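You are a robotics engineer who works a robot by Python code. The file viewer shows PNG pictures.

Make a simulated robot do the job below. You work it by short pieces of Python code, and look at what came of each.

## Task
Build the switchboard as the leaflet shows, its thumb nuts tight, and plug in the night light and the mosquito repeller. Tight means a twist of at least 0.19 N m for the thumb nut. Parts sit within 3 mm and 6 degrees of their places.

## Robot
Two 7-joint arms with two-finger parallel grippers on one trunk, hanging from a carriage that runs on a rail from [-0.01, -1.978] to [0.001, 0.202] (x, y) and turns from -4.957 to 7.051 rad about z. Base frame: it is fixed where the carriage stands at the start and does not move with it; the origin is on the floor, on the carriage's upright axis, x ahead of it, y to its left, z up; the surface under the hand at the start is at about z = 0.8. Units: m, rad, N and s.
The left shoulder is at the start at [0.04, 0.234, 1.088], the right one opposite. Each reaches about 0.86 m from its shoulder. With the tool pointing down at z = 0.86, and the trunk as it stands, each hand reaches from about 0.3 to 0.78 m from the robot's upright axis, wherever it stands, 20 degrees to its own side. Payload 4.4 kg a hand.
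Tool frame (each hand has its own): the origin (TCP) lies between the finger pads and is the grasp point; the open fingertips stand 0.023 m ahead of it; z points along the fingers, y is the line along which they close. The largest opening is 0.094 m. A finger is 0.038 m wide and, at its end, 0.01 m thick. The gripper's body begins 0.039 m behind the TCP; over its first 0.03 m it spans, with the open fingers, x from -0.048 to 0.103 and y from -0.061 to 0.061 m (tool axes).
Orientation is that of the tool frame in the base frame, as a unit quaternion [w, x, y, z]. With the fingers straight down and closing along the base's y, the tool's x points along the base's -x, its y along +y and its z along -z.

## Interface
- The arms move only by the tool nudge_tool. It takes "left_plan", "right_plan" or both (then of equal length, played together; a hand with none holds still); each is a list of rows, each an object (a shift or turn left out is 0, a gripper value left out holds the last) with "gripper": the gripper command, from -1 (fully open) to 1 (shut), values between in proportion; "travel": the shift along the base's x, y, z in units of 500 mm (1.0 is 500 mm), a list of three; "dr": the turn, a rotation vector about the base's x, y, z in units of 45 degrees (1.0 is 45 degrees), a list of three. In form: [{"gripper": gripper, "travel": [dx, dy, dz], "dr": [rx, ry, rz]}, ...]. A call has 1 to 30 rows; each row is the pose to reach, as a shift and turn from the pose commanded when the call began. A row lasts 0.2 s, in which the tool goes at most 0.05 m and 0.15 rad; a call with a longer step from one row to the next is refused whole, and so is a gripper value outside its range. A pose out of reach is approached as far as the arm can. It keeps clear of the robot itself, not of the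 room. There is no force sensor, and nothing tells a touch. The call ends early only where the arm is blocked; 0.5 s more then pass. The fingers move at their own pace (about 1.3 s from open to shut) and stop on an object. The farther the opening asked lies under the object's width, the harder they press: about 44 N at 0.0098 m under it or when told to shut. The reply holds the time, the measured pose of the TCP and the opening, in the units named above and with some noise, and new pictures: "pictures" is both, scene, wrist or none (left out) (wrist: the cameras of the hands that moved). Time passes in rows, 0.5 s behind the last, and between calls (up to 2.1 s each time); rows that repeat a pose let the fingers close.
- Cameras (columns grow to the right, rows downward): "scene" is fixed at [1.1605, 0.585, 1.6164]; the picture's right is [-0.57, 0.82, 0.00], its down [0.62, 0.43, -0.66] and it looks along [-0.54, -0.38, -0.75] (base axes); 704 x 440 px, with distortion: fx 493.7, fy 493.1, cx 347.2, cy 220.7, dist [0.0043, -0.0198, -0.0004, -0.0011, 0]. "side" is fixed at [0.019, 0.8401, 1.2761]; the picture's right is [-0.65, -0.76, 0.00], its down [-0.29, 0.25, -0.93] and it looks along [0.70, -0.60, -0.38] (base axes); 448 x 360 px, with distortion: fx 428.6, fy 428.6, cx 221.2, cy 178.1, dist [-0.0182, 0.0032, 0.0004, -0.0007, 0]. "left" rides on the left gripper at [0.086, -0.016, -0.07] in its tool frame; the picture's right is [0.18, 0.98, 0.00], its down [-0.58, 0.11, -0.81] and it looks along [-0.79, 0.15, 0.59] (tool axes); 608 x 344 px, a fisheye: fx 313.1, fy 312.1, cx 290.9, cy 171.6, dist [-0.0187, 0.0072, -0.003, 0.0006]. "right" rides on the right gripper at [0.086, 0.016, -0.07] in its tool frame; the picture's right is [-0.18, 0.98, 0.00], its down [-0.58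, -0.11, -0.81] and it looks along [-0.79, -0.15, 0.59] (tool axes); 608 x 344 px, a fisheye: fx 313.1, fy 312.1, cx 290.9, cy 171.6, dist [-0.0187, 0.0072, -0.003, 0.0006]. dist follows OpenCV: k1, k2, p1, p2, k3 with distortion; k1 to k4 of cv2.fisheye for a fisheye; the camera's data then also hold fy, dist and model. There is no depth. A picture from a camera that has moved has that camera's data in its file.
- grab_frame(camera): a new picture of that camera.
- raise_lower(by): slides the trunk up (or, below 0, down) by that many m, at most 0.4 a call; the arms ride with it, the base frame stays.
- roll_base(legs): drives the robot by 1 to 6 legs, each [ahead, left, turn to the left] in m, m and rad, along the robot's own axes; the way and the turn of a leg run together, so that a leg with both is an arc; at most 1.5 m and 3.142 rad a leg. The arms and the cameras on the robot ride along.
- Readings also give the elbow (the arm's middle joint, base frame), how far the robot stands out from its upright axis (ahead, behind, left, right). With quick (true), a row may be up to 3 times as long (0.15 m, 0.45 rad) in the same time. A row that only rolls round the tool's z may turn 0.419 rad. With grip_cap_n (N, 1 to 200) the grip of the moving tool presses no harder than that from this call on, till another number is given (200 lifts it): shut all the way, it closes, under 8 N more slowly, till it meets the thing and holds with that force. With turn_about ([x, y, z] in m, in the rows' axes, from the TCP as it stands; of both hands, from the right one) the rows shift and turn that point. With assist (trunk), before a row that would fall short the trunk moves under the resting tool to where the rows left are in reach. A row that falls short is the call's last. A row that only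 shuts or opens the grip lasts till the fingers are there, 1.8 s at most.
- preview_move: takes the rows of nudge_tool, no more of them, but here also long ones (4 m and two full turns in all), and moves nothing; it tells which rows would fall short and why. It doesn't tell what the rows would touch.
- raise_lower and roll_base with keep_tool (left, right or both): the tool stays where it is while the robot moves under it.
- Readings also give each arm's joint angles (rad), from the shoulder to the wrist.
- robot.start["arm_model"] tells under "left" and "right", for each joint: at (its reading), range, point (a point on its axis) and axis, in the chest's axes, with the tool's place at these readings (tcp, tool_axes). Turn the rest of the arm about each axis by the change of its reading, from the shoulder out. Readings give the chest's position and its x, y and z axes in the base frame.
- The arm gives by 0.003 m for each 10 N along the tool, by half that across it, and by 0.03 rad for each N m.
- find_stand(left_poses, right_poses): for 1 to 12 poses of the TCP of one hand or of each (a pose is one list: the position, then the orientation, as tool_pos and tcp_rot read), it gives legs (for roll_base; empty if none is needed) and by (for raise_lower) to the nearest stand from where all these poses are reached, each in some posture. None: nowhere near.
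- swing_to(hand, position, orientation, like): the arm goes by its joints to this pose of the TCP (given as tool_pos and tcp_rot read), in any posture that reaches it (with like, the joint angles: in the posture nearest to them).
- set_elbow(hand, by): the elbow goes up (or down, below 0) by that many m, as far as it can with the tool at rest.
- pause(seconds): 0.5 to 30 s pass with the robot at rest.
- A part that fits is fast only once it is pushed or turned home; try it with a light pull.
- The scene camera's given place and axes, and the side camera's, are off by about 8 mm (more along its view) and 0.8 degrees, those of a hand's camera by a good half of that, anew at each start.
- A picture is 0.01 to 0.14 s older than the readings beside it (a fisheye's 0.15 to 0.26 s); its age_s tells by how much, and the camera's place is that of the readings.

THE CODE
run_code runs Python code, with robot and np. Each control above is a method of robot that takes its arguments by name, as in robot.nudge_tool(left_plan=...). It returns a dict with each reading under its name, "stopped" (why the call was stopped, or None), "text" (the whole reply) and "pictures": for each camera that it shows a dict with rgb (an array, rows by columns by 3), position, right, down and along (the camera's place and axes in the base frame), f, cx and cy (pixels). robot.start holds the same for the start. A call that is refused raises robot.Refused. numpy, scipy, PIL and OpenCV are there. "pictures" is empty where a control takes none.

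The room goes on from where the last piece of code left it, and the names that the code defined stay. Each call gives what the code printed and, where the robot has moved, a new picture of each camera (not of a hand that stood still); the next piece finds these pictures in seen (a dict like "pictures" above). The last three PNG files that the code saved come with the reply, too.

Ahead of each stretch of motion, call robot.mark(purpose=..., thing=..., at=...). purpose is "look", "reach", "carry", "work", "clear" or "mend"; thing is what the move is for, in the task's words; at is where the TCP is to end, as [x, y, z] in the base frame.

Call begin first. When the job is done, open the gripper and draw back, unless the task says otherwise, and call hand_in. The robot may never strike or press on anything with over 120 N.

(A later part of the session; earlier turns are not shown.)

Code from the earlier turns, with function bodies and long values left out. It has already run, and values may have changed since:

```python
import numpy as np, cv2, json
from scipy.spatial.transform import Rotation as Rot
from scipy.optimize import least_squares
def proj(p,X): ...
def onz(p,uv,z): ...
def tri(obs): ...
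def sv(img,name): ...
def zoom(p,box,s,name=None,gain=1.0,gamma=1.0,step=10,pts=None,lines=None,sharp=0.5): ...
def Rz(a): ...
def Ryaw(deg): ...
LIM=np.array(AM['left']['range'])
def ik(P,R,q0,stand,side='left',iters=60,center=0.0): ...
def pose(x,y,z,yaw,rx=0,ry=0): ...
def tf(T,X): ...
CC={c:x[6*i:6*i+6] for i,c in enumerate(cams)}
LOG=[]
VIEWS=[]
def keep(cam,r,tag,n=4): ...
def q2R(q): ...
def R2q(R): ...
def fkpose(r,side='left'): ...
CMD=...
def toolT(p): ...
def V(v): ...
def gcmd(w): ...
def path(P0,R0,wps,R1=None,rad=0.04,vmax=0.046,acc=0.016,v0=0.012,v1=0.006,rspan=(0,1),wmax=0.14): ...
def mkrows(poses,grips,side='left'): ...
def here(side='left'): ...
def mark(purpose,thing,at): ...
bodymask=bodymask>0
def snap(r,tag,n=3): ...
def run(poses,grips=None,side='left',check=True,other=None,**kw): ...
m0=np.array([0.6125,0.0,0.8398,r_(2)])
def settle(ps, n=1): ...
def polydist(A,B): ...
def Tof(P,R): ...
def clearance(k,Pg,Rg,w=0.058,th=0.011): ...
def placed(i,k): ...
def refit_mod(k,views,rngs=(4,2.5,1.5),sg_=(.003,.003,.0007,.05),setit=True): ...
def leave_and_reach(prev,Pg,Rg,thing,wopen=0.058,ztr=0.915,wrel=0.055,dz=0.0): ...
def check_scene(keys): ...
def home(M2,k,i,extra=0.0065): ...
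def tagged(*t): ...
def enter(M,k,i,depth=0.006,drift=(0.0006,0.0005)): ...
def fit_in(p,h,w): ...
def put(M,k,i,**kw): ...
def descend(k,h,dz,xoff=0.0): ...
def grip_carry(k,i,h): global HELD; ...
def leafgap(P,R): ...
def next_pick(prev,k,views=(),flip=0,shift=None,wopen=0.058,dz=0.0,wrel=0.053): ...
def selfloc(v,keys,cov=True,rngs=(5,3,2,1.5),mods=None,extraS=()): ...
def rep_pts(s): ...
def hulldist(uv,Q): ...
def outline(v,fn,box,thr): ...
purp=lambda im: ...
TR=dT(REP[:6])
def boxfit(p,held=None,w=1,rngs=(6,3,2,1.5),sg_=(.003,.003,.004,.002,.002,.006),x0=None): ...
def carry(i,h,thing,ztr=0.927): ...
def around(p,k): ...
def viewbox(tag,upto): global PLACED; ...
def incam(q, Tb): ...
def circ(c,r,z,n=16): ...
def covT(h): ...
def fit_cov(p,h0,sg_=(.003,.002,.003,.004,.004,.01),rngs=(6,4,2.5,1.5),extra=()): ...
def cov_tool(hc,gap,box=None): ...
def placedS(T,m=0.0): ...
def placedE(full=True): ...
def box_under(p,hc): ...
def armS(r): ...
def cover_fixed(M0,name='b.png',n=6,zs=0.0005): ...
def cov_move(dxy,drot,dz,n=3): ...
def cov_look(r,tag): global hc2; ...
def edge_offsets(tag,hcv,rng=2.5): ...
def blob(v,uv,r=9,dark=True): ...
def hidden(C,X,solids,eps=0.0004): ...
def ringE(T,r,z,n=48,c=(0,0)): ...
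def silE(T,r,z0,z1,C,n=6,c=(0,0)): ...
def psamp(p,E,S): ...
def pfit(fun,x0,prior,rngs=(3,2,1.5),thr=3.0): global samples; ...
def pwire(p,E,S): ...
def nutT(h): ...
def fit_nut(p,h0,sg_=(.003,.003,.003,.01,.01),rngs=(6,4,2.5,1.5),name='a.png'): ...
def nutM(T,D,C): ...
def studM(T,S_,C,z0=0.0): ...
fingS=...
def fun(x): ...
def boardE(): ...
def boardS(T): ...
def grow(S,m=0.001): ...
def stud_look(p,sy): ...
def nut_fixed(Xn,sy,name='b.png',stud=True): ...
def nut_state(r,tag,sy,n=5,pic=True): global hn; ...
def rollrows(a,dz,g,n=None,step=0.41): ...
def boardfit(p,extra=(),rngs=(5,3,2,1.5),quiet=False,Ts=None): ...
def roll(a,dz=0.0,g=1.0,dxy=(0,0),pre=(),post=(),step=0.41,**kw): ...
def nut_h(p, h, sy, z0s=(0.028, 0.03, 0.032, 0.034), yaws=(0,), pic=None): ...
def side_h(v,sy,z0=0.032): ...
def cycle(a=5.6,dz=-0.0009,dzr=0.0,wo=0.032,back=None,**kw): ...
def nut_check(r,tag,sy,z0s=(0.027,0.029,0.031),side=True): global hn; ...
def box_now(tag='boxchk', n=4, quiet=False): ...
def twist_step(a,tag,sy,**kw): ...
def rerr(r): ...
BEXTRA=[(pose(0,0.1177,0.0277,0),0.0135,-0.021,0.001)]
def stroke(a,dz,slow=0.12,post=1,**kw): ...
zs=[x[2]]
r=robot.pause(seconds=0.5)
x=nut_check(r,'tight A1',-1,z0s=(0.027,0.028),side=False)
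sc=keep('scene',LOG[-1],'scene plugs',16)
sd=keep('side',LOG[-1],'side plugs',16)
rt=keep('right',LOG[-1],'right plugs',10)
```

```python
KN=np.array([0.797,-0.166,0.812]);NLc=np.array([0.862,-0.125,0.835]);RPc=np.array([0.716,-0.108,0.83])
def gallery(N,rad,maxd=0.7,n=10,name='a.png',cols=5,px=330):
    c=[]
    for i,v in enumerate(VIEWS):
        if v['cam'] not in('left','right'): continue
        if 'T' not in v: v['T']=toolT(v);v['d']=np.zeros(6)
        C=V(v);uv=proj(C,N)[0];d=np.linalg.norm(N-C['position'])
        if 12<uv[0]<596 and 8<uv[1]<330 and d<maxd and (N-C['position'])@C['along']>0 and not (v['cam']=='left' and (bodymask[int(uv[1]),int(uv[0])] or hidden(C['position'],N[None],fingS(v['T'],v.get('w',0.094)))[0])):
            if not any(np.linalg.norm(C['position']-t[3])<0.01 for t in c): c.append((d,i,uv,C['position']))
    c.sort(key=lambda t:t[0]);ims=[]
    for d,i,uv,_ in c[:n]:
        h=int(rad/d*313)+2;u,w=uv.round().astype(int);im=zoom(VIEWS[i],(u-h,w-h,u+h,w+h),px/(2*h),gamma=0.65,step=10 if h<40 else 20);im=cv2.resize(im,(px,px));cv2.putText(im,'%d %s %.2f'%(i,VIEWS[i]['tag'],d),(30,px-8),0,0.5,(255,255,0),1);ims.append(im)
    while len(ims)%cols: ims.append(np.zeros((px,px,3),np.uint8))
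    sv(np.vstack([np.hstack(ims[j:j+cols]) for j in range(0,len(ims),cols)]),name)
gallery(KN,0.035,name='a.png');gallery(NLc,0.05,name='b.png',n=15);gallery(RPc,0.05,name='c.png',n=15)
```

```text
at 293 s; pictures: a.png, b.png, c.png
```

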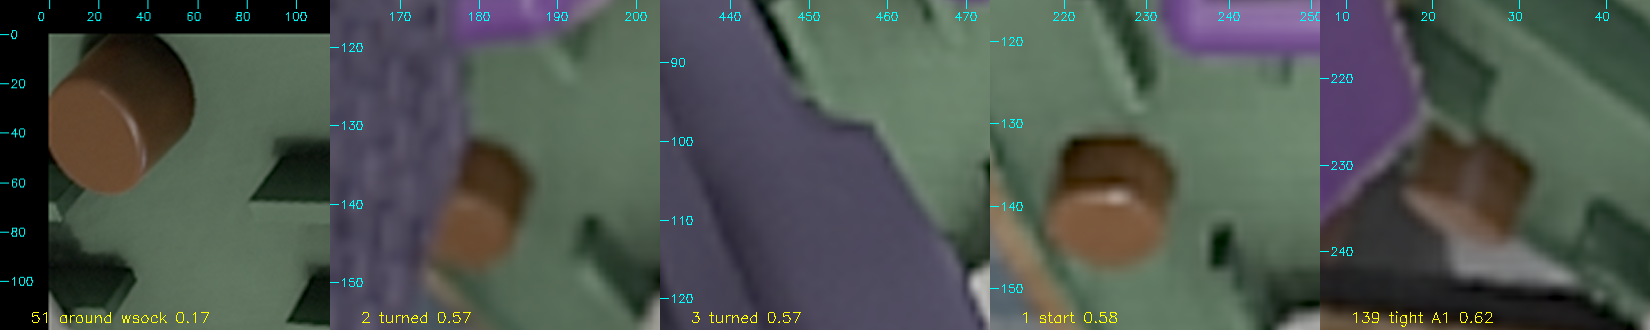

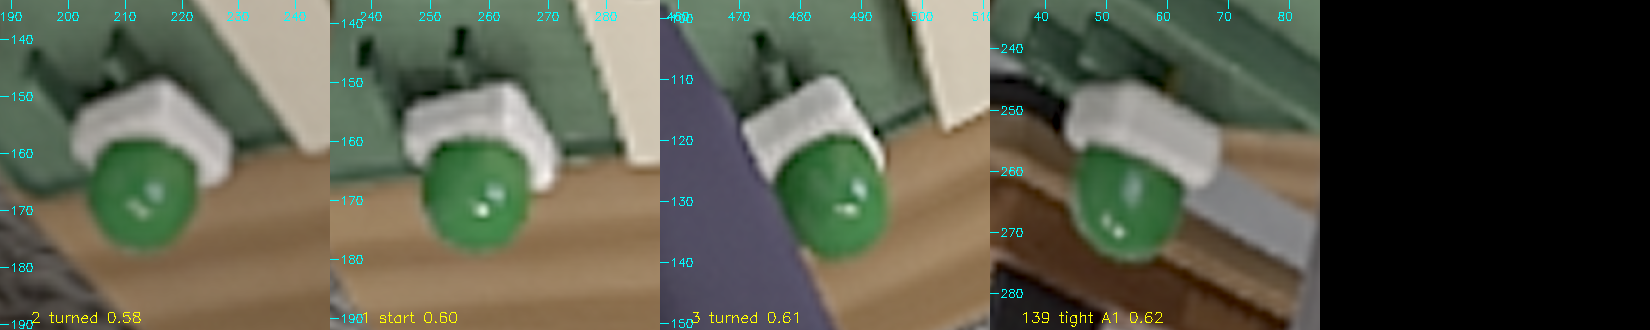

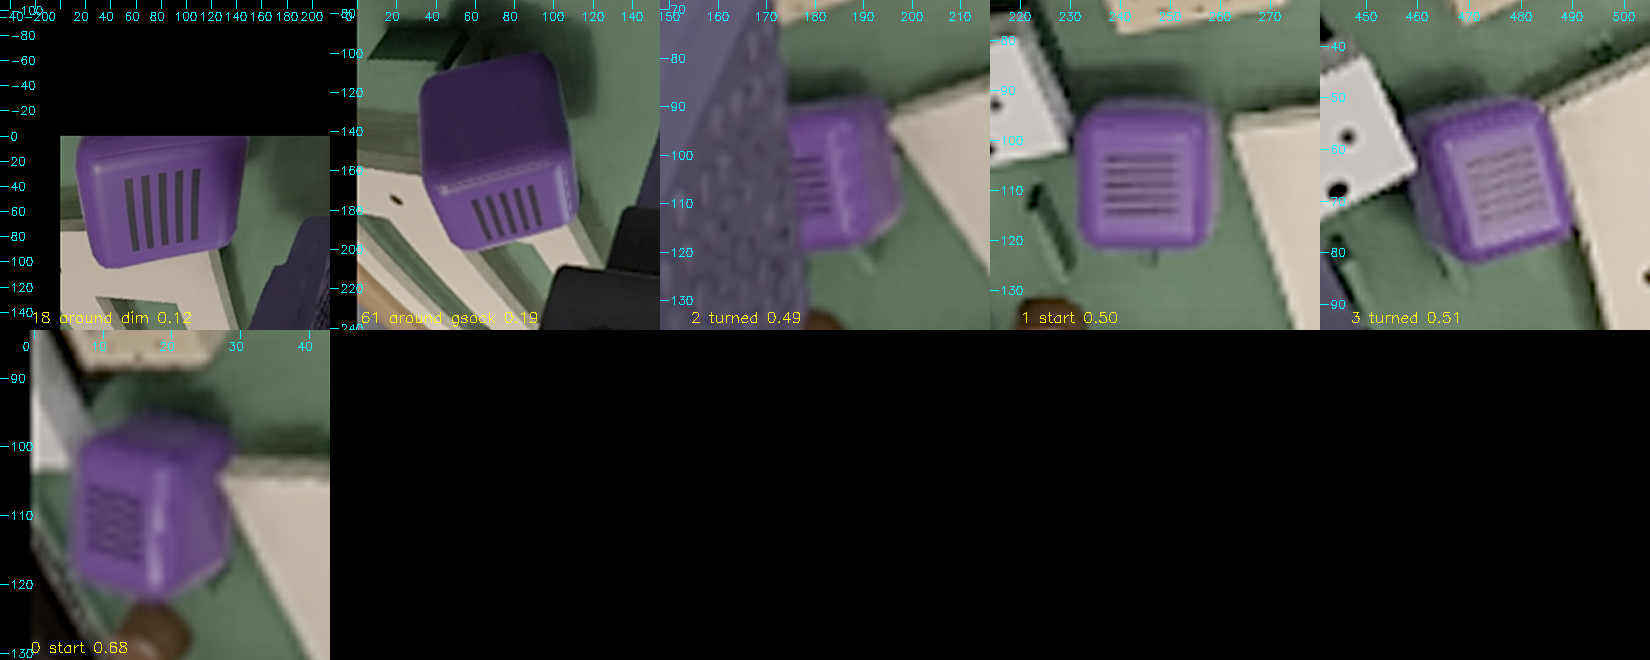

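```python
def knobM(T,D,C):
    r1,h,ch=D;return np.concatenate([ringE(T,r1-ch,0,40),ringE(T,r1,-h,40),silE(T,r1,-h,-ch,C,8)]),[(T,r1,-h,-ch),(T,r1-ch,-h,0)]
vk=[VIEWS[51],sc,VIEWS[1],VIEWS[139]];Ck=[V(v) for v in vk]
X,e=tri([(Ck[1],(152.5,208.3)),(Ck[2],(225.5,142.7)),(Ck[0],(17,41))]);print(X,e)
def fun(x): return [(c,*knobM(pose(*(x[:3]+c['right']*x[6+2*j]+c['down']*x[7+2*j]),0),x[3:6],c['position'])) for j,c in enumerate(Ck)]
x0=np.r_[X,0.0135,X[2]-0.804,0.001,np.zeros(8)]
x,I=pfit(fun,x0,lambda x:np.r_[(x[:6]-x0[:6])/0.003,(x[2]-x[4]-0.804)/0.0004,x[6:]/0.001],rngs=(4,3,2,1.5),thr=2);print((x*1000).round(2),I['n'],I['med'])
KN=x[:3].copy();KD=x[3:6].copy()
ims=[]
for c,E,S in fun(x):
    u,w=proj(c,E.mean((0,1)))[0];h=int(0.025/np.linalg.norm(KN-c['position'])*c['f']);ims.append(cv2.resize(zoom(c,(int(u)-h,int(w)-h,int(u)+h,int(w)+h),200/h,gamma=0.6,step=0,lines=pwire(c,E,S)),(400,400)))
sv(np.hstack(ims),'a.png')
v=tagged('hover studA')[-1];zoom(v,(400,130,540,245),10,'b.png',gamma=0.8,step=0)
vv_=[v for v in VIEWS if v['cam']=='side'];print(len(vv_),[(i,v['tag']) for i,v in enumerate(VIEWS) if v['cam']=='side'])
w=tagged('nut side')[0];zoom(tagged('cov side')[-1],(260,130,345,185),16,'c.png',gamma=0.7,step=10)
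```

```text
[ 0.805  -0.179   0.8211] [array([-0. ,  0.3]), array([-0.6,  0.1]), array([0.4, 1.6])]
[ 804.01 -179.86  821.5    13.77   17.45    0.87   -0.31    0.53    0.23    1.09    1.28    0.23   -1.44   -0.95] 291 0.14128430139191692
19 [(6, 'start'), (50, 'side now'), (81, 'cov side'), (84, 'cov side'), (87, 'cov side'), (90, 'cov side'), (93, 'cov side'), (100, 'nut side'), (103, 'nut side'), (106, 'nut side'), (110, 'nut side'), (113, 'nut side'), (115, 'nut side'), (117, 'nut side'), (119, 'nut side'), (121, 'nut side'), (123, 'nut side'), (130, 'nut side'), (141, 'side plugs')]
at 293 s; pictures: a.png, b.png, c.png
```

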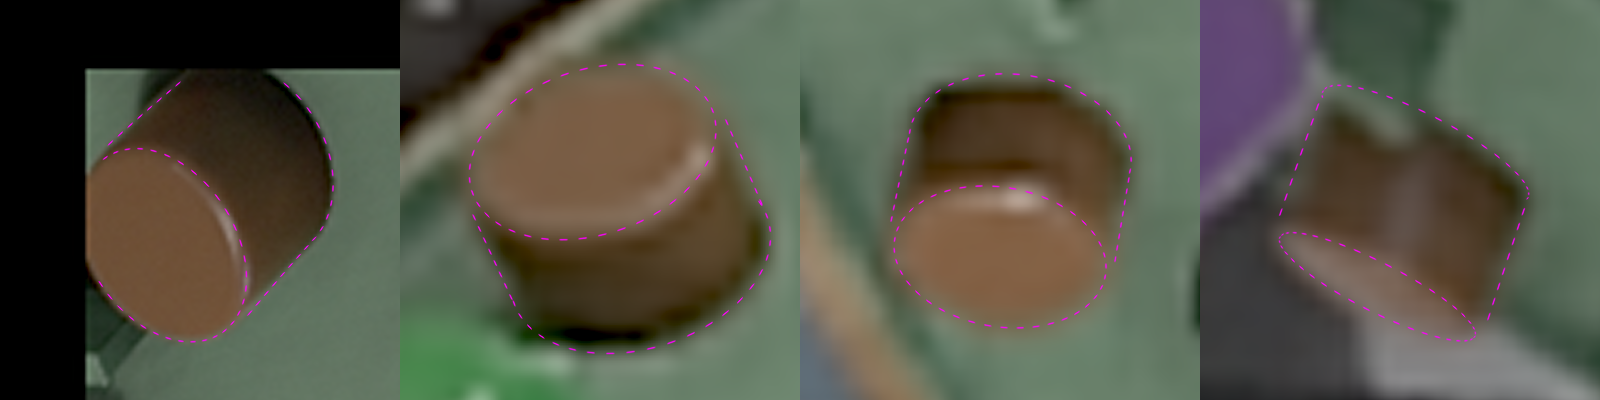

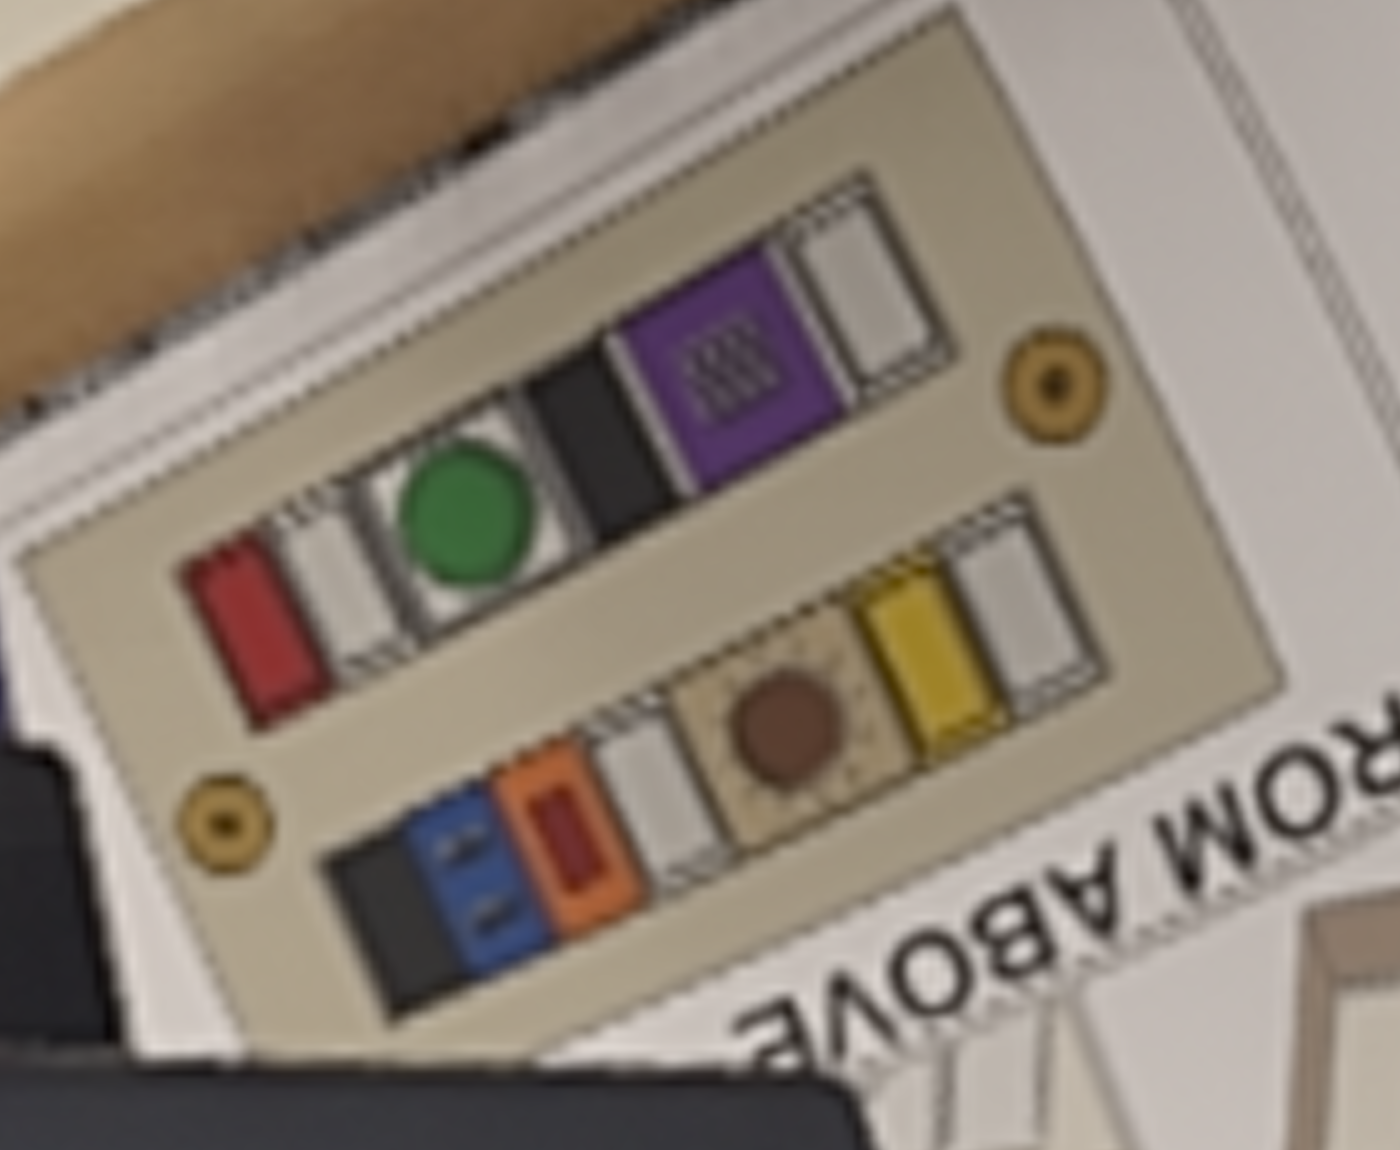

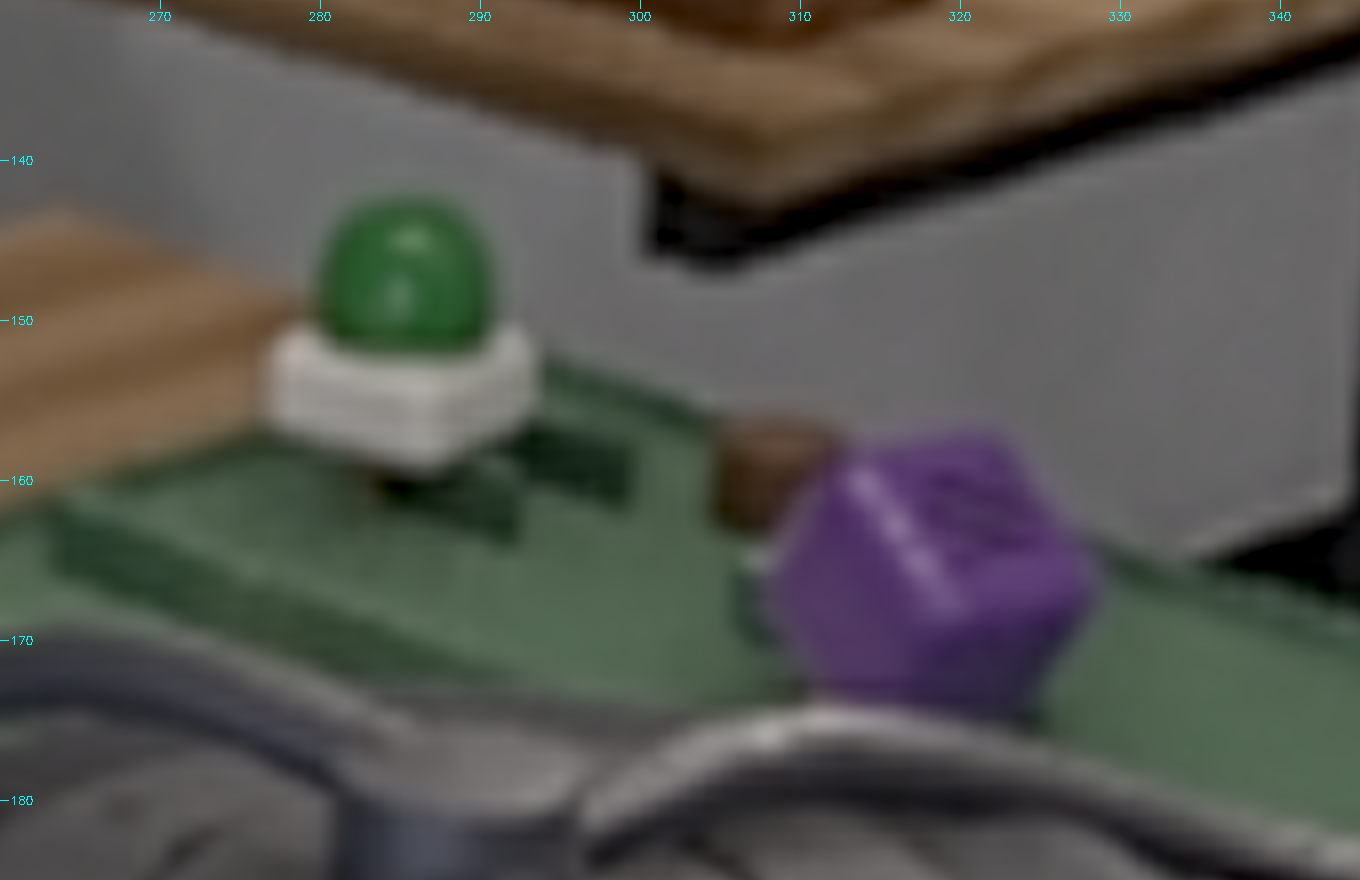

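```python
from scipy.spatial import ConvexHull
def rbox_pts(a,b,z0,z1,rr,n=5):
    P=[];ang=np.linspace(0,np.pi/2,n)
    for sx in(1,-1):
        for sy in(1,-1):
            for zc,sz in((z1-rr,1),(z0+rr,-1)):
                for t in ang:
                    for f in ang: P.append([sx*(a-rr+rr*np.cos(f)*np.cos(t)),sy*(b-rr+rr*np.cos(f)*np.sin(t)),zc+sz*rr*np.sin(f)])
    return np.array(P)
def dome_pts(r,zc,n=24):
    a=np.arange(n)*2*np.pi/n;return np.array([[r*np.cos(f)*np.cos(t),r*np.cos(f)*np.sin(t),zc+r*np.sin(f)] for f in np.linspace(-0.3,np.pi/2,10) for t in a])
def hull2(c,X):
    u=proj(c,X);h=ConvexHull(u);return u[h.vertices]
def nl_T(x): return pose(x[0],x[1],x[2],x[3],x[4],x[5])
vn=[sc,VIEWS[93],VIEWS[1],VIEWS[2],VIEWS[3],VIEWS[139]];Cn=[V(v) for v in vn]
Xb,e=tri([(Cn[0],(144.3,226.5)),(Cn[1],(285.4,147.7)),(Cn[2],(257.7,169.5)),(Cn[3],(213,167.7)),(Cn[5],(53.5,265.7))]);print(Xb,e)
# soft-mask fit of the white base and the green dome
def render(c,X,box,s=4):
    h=hull2(c,X);x0,y0,x1,y1=box;Y,Xg=np.mgrid[y0:y1,x0:x1];d=np.full(Xg.shape,-1e9)
    for a,b in zip(h,np.roll(h,-1,0)):
        t=b-a;L=np.linalg.norm(t)
        if L<1e-6: continue
        d=np.maximum(d,((Xg-a[0])*t[1]-(Y-a[1])*t[0])/L)
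    return 1/(1+np.exp(np.clip(d/0.35,-30,30)))
boxes=[];masks=[]
for c in Cn:
    u=proj(c,Xb-[0,0,0.008])[0];h=int(0.042/np.linalg.norm(Xb-c['position'])*c['f']);b=(int(u[0])-h,int(u[1])-h,int(u[0])+h,int(u[1])+h);boxes.append(b)
    im=c['rgbf'][b[1]:b[3],b[0]:b[2]];mn=im.min(2);sat=(im.max(2)-mn)/(im.max(2)+1)
    masks.append(im)
x=np.array([Xb[0],Xb[1],Xb[2]-0.011,-0.2,0,0,0.021,0.02,0.015,0.0175,0.011])
def nl_parts(x):
    T=nl_T(x);return tf(T,rbox_pts(x[6],x[7],-x[8],0,0.003)),tf(T,dome_pts(x[9],x[10]))
def show_nl(x,name):
    ims=[]
    for c,b in zip(Cn,boxes):
        L=[np.vstack([h,h[:1]]) for h in (hull2(c,P_) for P_ in nl_parts(x))];ims.append(cv2.resize(zoom(c,b,500/(b[2]-b[0]),gamma=0.7,step=10,lines=L),(500,500)))
    sv(np.vstack([np.hstack(ims[:3]),np.hstack(ims[3:])]),name)
show_nl(x,'a.png');NL=x.copy()
```

```text
[ 0.8589 -0.1284  0.8498] [array([-0.4, -0.9]), array([ 0.1, -0.1]), array([ 0.2, -0.1]), array([ 0. , -0.3]), array([ 0.8, -0.3])]
at 293 s; pictures: a.png
```

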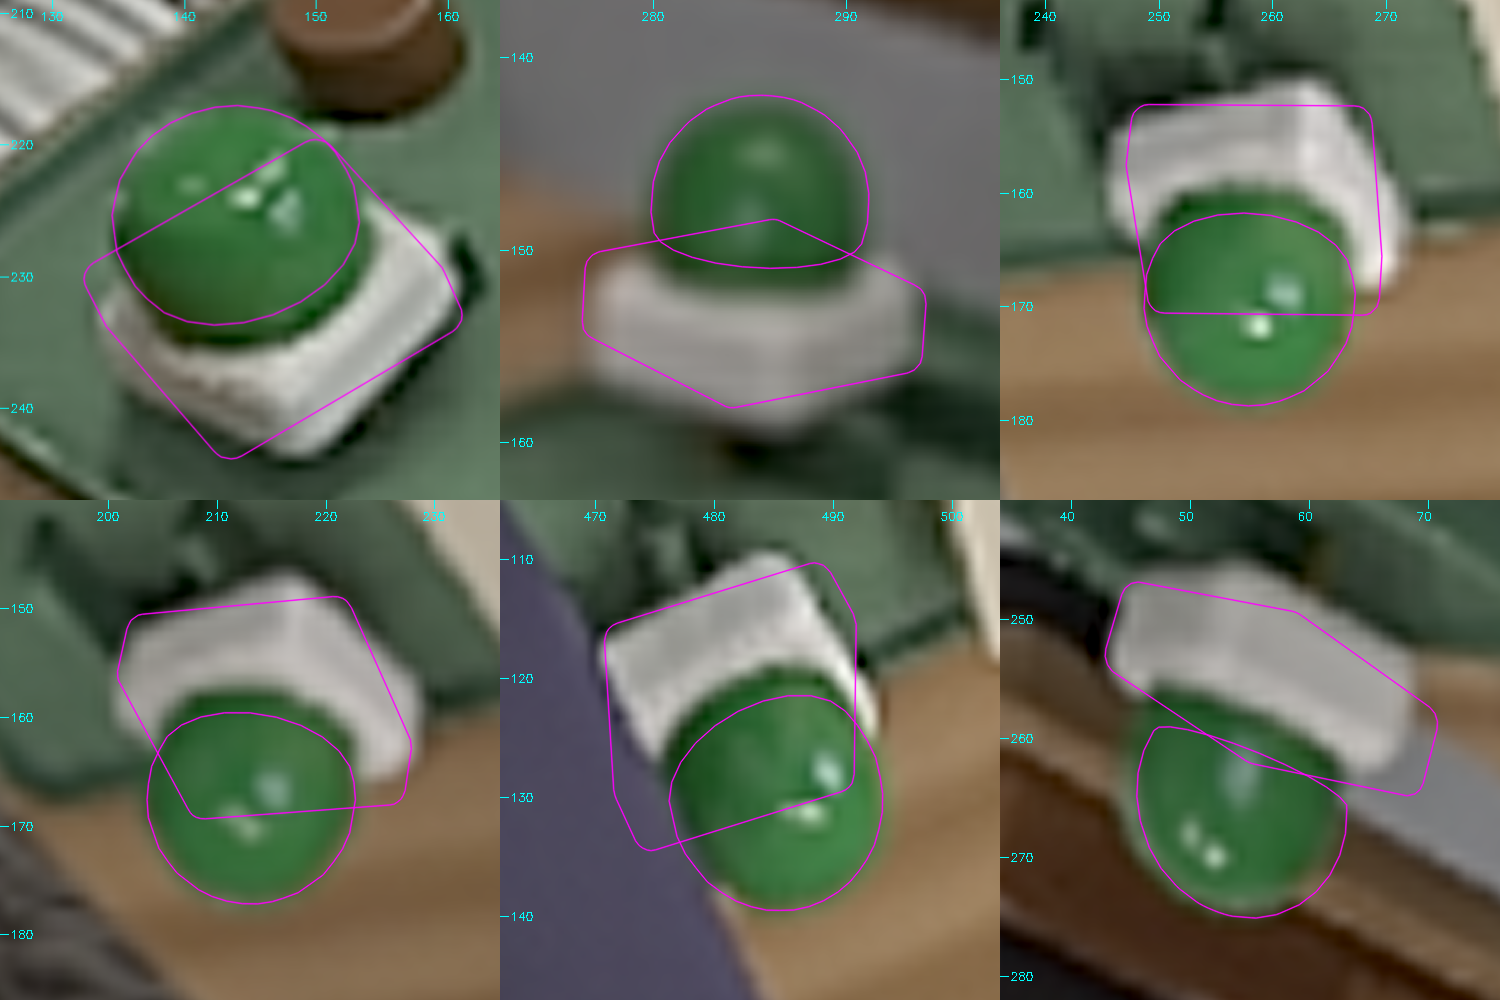

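```python
def nl_parts(x):
    T=nl_T(x);D=dome_pts(x[9],x[10]);a=np.arange(24)*2*np.pi/24
    D=np.vstack([D,np.stack([x[9]*0.97*np.cos(a),x[9]*0.97*np.sin(a),0*a],1)])
    return tf(T,rbox_pts(x[6],x[7],-x[8],0,0.003,4)),tf(T,D)
WM=[]
for im in masks:
    mn=im.min(2);sat=(im.max(2)-mn)/(im.max(2)+1);ref=np.percentile(mn[sat<0.14],70) if (sat<0.14).any() else 200
    WM.append((mn,sat))
def whiteness(im,thr):
    mn=im.min(2);sat=(im.max(2)-mn)/(im.max(2)+1);return np.clip((mn-thr[0])/(thr[1]-thr[0]),0,1)*np.clip((0.24-sat)/0.08,0,1)
thr=[(90,140),(80,105),(90,130),(90,130),(90,130),(80,115)]
WM=[whiteness(im,t) for im,t in zip(masks,thr)]
sv(np.hstack([cv2.resize(w*255,(260,260),interpolation=0) for w in WM]),'b.png')
def res(x):
    B,D=nl_parts(x);out=[]
    for j,(c,b,w) in enumerate(zip(Cn,boxes,WM)):
        sh=c['right']*x[11+2*j]+c['down']*x[12+2*j];rb=render(c,B+sh,b);rd=render(c,D+sh,b);m=rb*(1-rd)
        near=cv2.dilate((m0[j]>0.5).astype(np.uint8),np.ones((5,5),np.uint8))>0
        out.append(((m-w)*near).ravel())
    return np.concatenate(out+[x[11:]/0.001,x[4:6]/0.05,[(x[9]-0.017)/0.0005,(x[10]-0.013)/0.002]])
x=np.r_[0.859,-0.128,0.837,0.13,0,0,0.02,0.02,0.016,0.017,0.013,np.zeros(12)]
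for it in range(3):
    B,D=nl_parts(x);m0=[render(c,B,b)*(1-render(c,D,b)) for c,b in zip(Cn,boxes)]
    s=least_squares(res,x,loss='soft_l1',f_scale=0.4,x_scale=np.r_[[1e-3]*3,[0.03]*3,[1e-3]*17],diff_step=None,max_nfev=15);x=s.x
print(x[:11].round(4),(x[11:]*1000).round(1));NL=x[:11].copy();show_nl(NL,'a.png')
```

```text
[ 0.8575 -0.127   0.8389  0.1667  0.0524 -0.0007  0.0165  0.0184  0.0169  0.0181  0.013 ] [ 0.1 -0.1 -0.2 -0.2 -0.7  0.  -0.1  0.3  0.2 -0.   0.2 -1.1]
at 293 s; pictures: b.png, a.png
```

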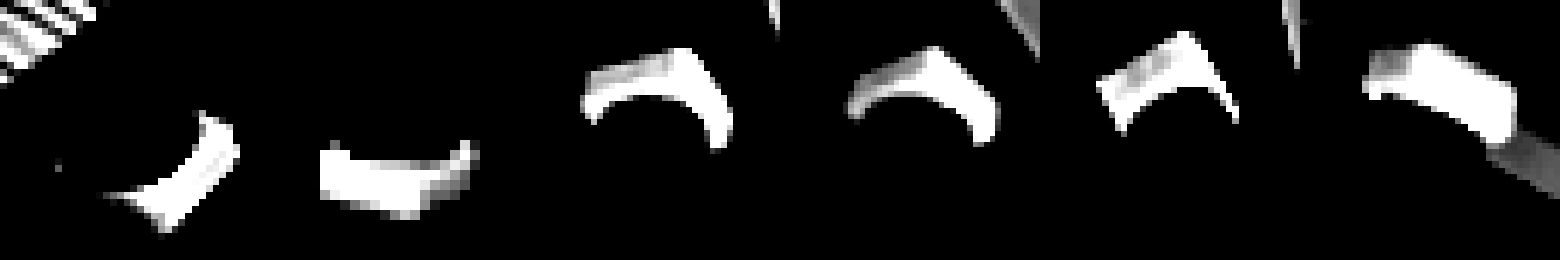

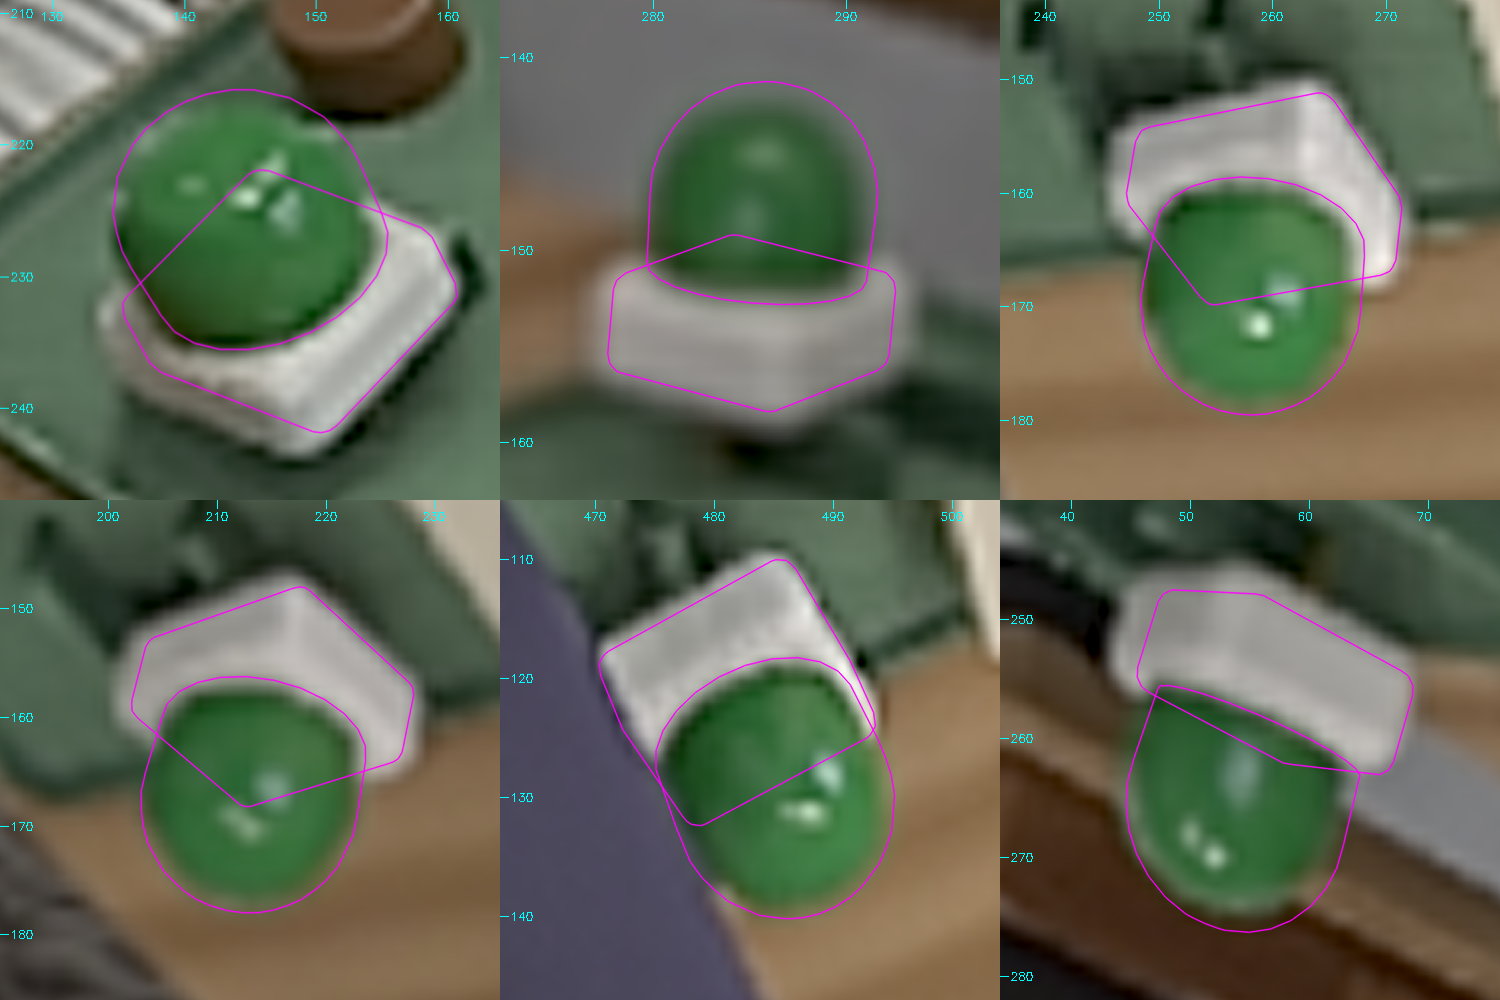

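```python
Rrep=TR[:3,:3]
def rep_tool(yaw): return Rrep@Ryaw(yaw)
poses={'knob':(np.array([0.804,-0.180,0.832]),Ryaw(90)),'knob up':(np.array([0.804,-0.180,0.90]),Ryaw(90)),'spindle':(np.array([0.632,0.489,0.925]),Ryaw(90)),
 'rep':(TR[:3,3],rep_tool(90)),'wsock':(np.array([0.553,0.517,0.94]),Ryaw(88)),'wsock lo':(np.array([0.553,0.517,0.895]),Ryaw(88)),'nl':(np.array([0.858,-0.1275,0.85]),Ryaw(99)),'nl up':(np.array([0.858,-0.1275,0.905]),Ryaw(99)),'gsock':(np.array([0.551,0.442,0.885]),Ryaw(88))}
print(robot.find_stand(left_poses=[list(map(float,np.r_[P,R2q(R)])) for P,R in poses.values()])['text'])
q0=np.array([1.3,1.2,-1.4,1.6,-1.6,1.45,-0.8])
for h in(-0.5,-0.7,-0.9,-1.1,-1.3):
    for y0 in(-0.2,-0.1,0.0,0.1):
        o=[]
        for k in('knob up','nl up','spindle','wsock','gsock'):
            q,e,el=ik(*poses[k],q0,(y0,h,1.065),center=0.05);o.append('%s e%.3f j2 %.2f j4 %.2f'%(k,e,q[1],q[3]))
        print(h,y0,' | '.join(o))
```

```text
legs: [[0.0126, -0.0233, 0.0], [0.0, 0.0, -0.524]]
by: 0.0
-0.5 -0.2 knob up e0.000 j2 0.59 j4 0.72 | nl up e0.020 j2 0.36 j4 0.03 | spindle e0.000 j2 1.49 j4 0.40 | wsock e0.000 j2 1.82 j4 0.81 | gsock e0.000 j2 1.92 j4 1.23
-0.5 -0.1 knob up e0.007 j2 0.24 j4 0.27 | nl up e0.044 j2 0.22 j4 0.03 | spindle e0.000 j2 1.71 j4 1.10 | wsock e0.000 j2 1.96 j4 1.32 | gsock e0.000 j2 1.96 j4 1.58
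-0.5 0.0 knob up e0.052 j2 0.06 j4 0.15 | nl up e0.081 j2 0.11 j4 0.05 | spindle e0.000 j2 1.72 j4 1.42 | wsock e0.000 j2 1.97 j4 1.64 | gsock e0.000 j2 1.91 j4 1.83
-0.5 0.1 knob up e0.116 j2 0.08 j4 0.43 | nl up e0.127 j2 0.02 j4 0.11 | spindle e0.000 j2 1.65 j4 1.64 | wsock e0.000 j2 1.89 j4 1.87 | gsock e0.000 j2 1.78 j4 2.00
-0.7 -0.2 knob up e0.000 j2 0.98 j4 1.06 | nl up e0.000 j2 0.89 j4 0.68 | spindle e0.000 j2 1.75 j4 0.35 | wsock e0.000 j2 2.04 j4 0.74 | gsock e0.000 j2 2.17 j4 1.21
-0.7 -0.1 knob up e0.000 j2 0.73 j4 0.84 | nl up e0.000 j2 0.60 j4 0.35 | spindle e0.000 j2 2.01 j4 1.12 | wsock e0.000 j2 2.22 j4 1.30 | gsock e0.000 j2 2.23 j4 1.59
-0.7 0.0 knob up e0.004 j2 0.32 j4 0.24 | nl up e0.034 j2 0.32 j4 0.03 | spindle e0.000 j2 2.05 j4 1.47 | wsock e0.000 j2 2.26 j4 1.65 | gsock e0.000 j2 2.21 j4 1.86
-0.7 0.1 knob up e0.061 j2 0.12 j4 0.06 | nl up e0.082 j2 0.20 j4 0.03 | spindle e0.000 j2 1.99 j4 1.71 | wsock e0.000 j2 2.23 j4 1.91 | gsock e0.000 j2 2.12 j4 2.06
-0.9 -0.2 knob up e0.000 j2 1.32 j4 1.26 | nl up e0.000 j2 1.28 j4 0.95 | spindle e0.072 j2 1.82 j4 0.03 | wsock e0.000 j2 2.17 j4 0.47 | gsock e0.000 j2 2.38 j4 1.10
-0.9 -0.1 knob up e0.000 j2 1.10 j4 1.12 | nl up e0.000 j2 1.07 j4 0.84 | spindle e0.000 j2 2.23 j4 1.06 | wsock e0.000 j2 2.44 j4 1.22 | gsock e0.000 j2 2.46 j4 1.53
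-0.9 0.0 knob up e0.000 j2 0.83 j4 0.85 | nl up e0.000 j2 0.78 j4 0.51 | spindle e0.000 j2 2.30 j4 1.45 | wsock e0.000 j2 2.51 j4 1.61 | gsock e0.000 j2 2.47 j4 1.84
-0.9 0.1 knob up e0.081 j2 0.27 j4 0.03 | nl up e0.036 j2 0.43 j4 0.03 | spindle e0.000 j2 2.29 j4 1.72 | wsock e0.000 j2 2.51 j4 1.90 | gsock e0.000 j2 2.41 j4 2.08
-1.1 -0.2 knob up e0.000 j2 1.66 j4 1.39 | nl up e0.000 j2 1.61 j4 1.09 | spindle e0.062 j2 2.25 j4 0.43 | wsock e0.032 j2 2.22 j4 0.03 | gsock e0.000 j2 2.54 j4 0.91
-1.1 -0.1 knob up e0.000 j2 1.44 j4 1.30 | nl up e0.000 j2 1.43 j4 1.04 | spindle e0.000 j2 2.41 j4 0.90 | wsock e0.024 j2 2.57 j4 1.05 | gsock e0.010 j2 2.57 j4 1.42
-1.1 0.0 knob up e0.000 j2 1.20 j4 1.11 | nl up e0.000 j2 1.20 j4 0.87 | spindle e0.000 j2 2.52 j4 1.37 | wsock e0.052 j2 2.57 j4 1.51 | gsock e0.016 j2 2.57 j4 1.77
-1.1 0.1 knob up e0.000 j2 0.90 j4 0.74 | nl up e0.000 j2 0.85 j4 0.42 | spindle e0.000 j2 2.53 j4 1.68 | wsock e0.109 j2 2.57 j4 1.85 | gsock e0.030 j2 2.57 j4 2.04
-1.3 -0.2 knob up e0.000 j2 1.98 j4 1.44 | nl up e0.000 j2 1.92 j4 1.14 | spindle e0.106 j2 2.50 j4 0.43 | wsock e0.097 j2 2.57 j4 0.43 | gsock e0.032 j2 2.57 j4 0.51
-1.3 -0.1 knob up e0.000 j2 1.78 j4 1.40 | nl up e0.000 j2 1.76 j4 1.14 | spindle e0.000 j2 2.51 j4 0.56 | wsock e0.050 j2 2.57 j4 0.77 | gsock e0.018 j2 2.57 j4 1.24
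-1.3 0.0 knob up e0.000 j2 1.54 j4 1.26 | nl up e0.000 j2 1.54 j4 1.04 | spindle e0.023 j2 2.57 j4 1.22 | wsock e0.018 j2 2.57 j4 1.35 | gsock e0.014 j2 2.57 j4 1.65
-1.3 0.1 knob up e0.000 j2 1.27 j4 1.01 | nl up e0.000 j2 1.28 j4 0.79 | spindle e0.031 j2 2.57 j4 1.58 | wsock e0.026 j2 2.57 j4 1.72 | gsock e0.026 j2 2.57 j4 1.95
at 293 s; pictures: scene, side
```

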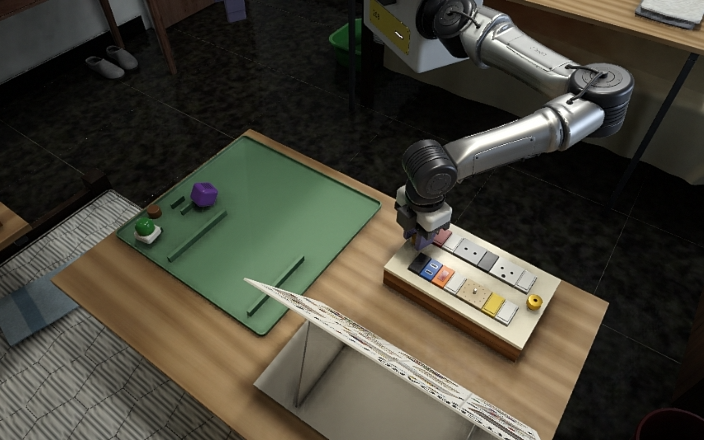

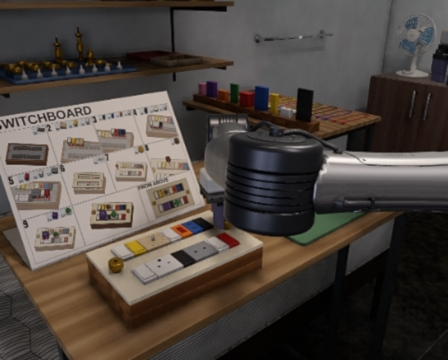

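```python
print('tray rim',onz(V(sc),[(141,209),(190,174)],0.811).round(3))
BEXTRA.append((pose(0,-0.1177,0.0277,0),0.0135,-0.021,0.001))
mark('clear','thumb nut',here()[0]+[0,0,0.036])
r=run([here()],gcmd(0.034),check=False);print('open',rerr(r))
P0,R0=here();ps=[(P0+[0,0,d],Rz(a)@R0) for d,a in((0.008,0.1),(0.02,0.24),(0.031,0.38),(0.036,0.5))]
r=run(ps,gcmd(0.040))
r0=LOG[-1]
mark('reach','knob',[0.663,0.03,0.925])
r=robot.roll_base(legs=[[0.0787,-0.1035,-0.3]]);LOG.append({k:v for k,v in r.items() if k!='pictures'});print(r['text'])
```

```text
tray rim [[ 0.816 -0.209  0.811]
 [ 0.677 -0.204  0.811]]
1 rows | stopped None | t 293.6 | pos [0.5859, 0.3476, 0.8903] err mm [-1.6 -0.6  1.1] rot err [-0.001 -0.004 -0.003] w 0.0344 
   q [0.859, 1.735, -0.983, 1.869, -1.503, 1.424, -2.85] el [0.3135, 0.5232, 1.0965] chest z 1.0606
open [-0.0016 -0.0034 -0.0025]
4 rows | stopped None | t 294.8 | pos [0.5871, 0.3474, 0.9237] err mm [-0.4 -0.8 -1.5] rot err [ 0.    -0.002  0.003] w 0.0404 
   q [0.874, 1.744, -0.901, 1.866, -1.473, 1.517, -2.351] el [0.3108, 0.5205, 1.1005] chest z 1.0606
clock: 296.8
left_tool_pos: [0.663, 0.0337, 0.9242]
left_tcp_rot: [-0.001, 0.083, 0.997, 0.0]
left_width: 0.0404
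left_joint angles: [0.874, 1.74, -0.899, 1.861, -1.47, 1.524, -2.356]
left_elbow: [0.4508, 0.2789, 1.0982]
right_tool_pos: [0.3489, -0.4782, 1.1248]
right_tcp_rot: [0.001, 0.388, 0.922, 0.0]
right_width: 0.0939
right_joint angles: [1.857, 0.215, -1.312, 1.466, -1.311, 1.908, -1.808]
right_elbow: [0.0729, -0.6071, 1.174]
trunk travel left (down, up): [-0.197, 0.573]
robot x, y, heading: [-0.0012, -0.1278, -0.796]
stands out: [0.544, 0.094, 0.674, 0.357]
chest position: [-0.0012, -0.1288, 1.0608]
chest axes: [[0.7001, -0.714, -0.0005], [0.714, 0.7001, 0.0003], [0.0001, -0.0005, 1.0]]
at 297 s; pictures: scene, right, left, side
```

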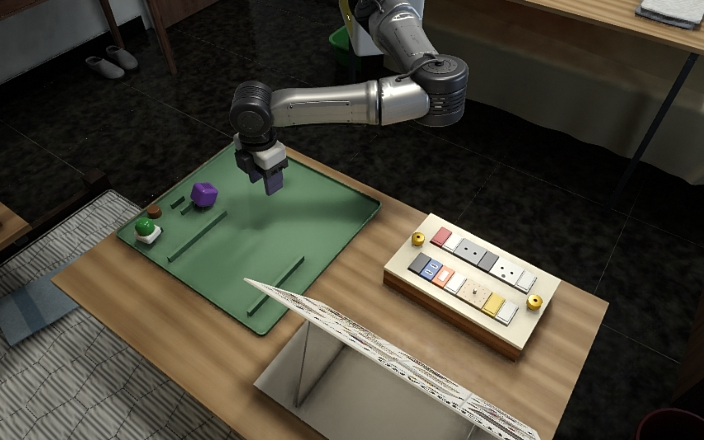

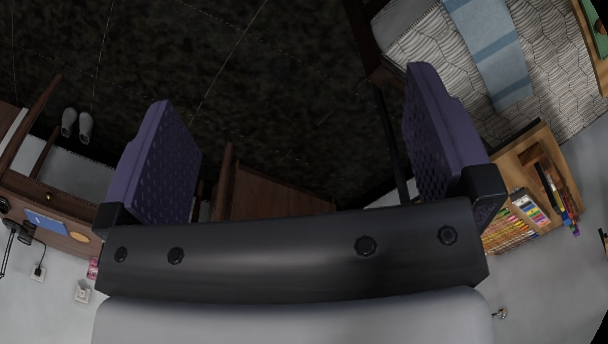

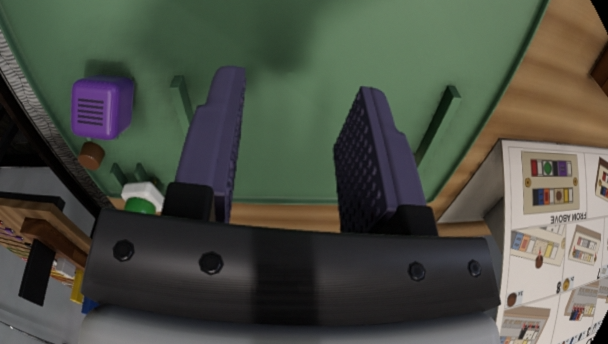

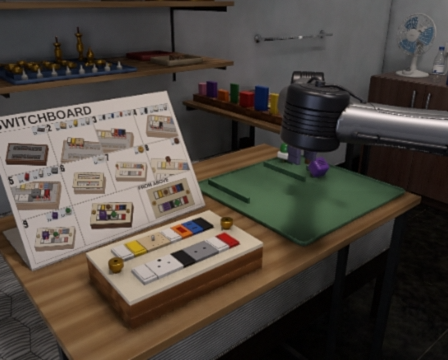

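```python
r=LOG[-1];P0,R0=here();dh=np.arctan2(r['chest axes'][0][1],r['chest axes'][0][0])-np.arctan2(r0['chest axes'][0][1],r0['chest axes'][0][0])
c0=np.r_[r0['chest position'][:2],0];c1=np.r_[r['chest position'][:2],0];Pn=c1+Rz(dh)@(P0-c0);Rn=Rz(dh)@R0
print(dh,Pn,r['left_tool_pos'],fkpose(r)[0],Rot.from_matrix(q2R(r['left_tcp_rot'])@Rn.T).as_rotvec())
CMD['left']=[(Pn+np.array(r['left_tool_pos'])*[1,1,0]+[0,0,Pn[2]])/2,Rn,CMD['left'][2]];STAND=(-0.128,-0.796,1.061)
p=snap(r,'after roll',6)
v=keep('side',r,'nuts done',16);print(side_h(v,1,0.0277),side_h(v,-1,0.0277));box_now()
zoom(v,(80,205,270,325),8,'a.png',gamma=0.7,step=10)
w=keep('scene',r,'nuts done',12);zoom(w,(375,195,570,365),7,'b.png',gamma=0.8,step=20)
C=V(p);zoom(p,(50,60,190,220),8,'c.png',gamma=0.7,lines=pwire(C,*knobM(pose(*KN,0),KD,C['position']))+[np.vstack([h,h[:1]]) for h in (hull2(C,P_) for P_ in nl_parts(NL))])
Pg=np.r_[KN[:2],KN[2]+0.0135];Rg=Ryaw(82);P0,R0=here()
ps=settle(path(P0,R0,[[Pg[0],Pg[1],0.915],Pg],Rg,rad=[(0.07,0.045)],rspan=(0.0,0.82)))
print(np.array([np.r_[p[0],np.degrees(Rot.from_matrix(p[1]@R0.T).magnitude())] for p in ps]).round(3))
print(robot.preview_move(left_plan=mkrows(ps,[gcmd(0.04)]*len(ps)))['text'])
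```

```text
-0.29445210547705614 [0.663  0.0353 0.9252] [0.663, 0.0337, 0.9242] [0.6621 0.0337 0.9263] [ 0.0002  0.002  -0.0027]
(array([115.18, 260.51]), np.float64(-0.44), np.float64(28.01)) (array([226.15, 219.03]), np.float64(-0.6), np.float64(28.04))
box shift mm [-0.89  0.08] yaw 0.0025 n 306 med 0.09
[[ 0.674  0.018  0.924  4.186]
 [ 0.688 -0.004  0.923 12.005]
 [ 0.701 -0.023  0.922 19.911]
 [ 0.712 -0.039  0.922 27.817]
 [ 0.722 -0.055  0.921 35.723]
 [ 0.732 -0.07   0.92  43.63 ]
 [ 0.742 -0.085  0.92  51.536]
 [ 0.752 -0.1    0.919 59.442]
 [ 0.762 -0.116  0.918 67.349]
 [ 0.774 -0.134  0.917 75.255]
 [ 0.787 -0.153  0.911 83.161]
 [ 0.8   -0.174  0.893 90.875]
 [ 0.804 -0.18   0.865 91.36 ]
 [ 0.804 -0.18   0.846 91.36 ]
 [ 0.804 -0.18   0.836 91.36 ]
 [ 0.804 -0.18   0.835 91.36 ]]
every row is in reach
at 297 s; pictures: scene, side, a.png, b.png, c.png
```

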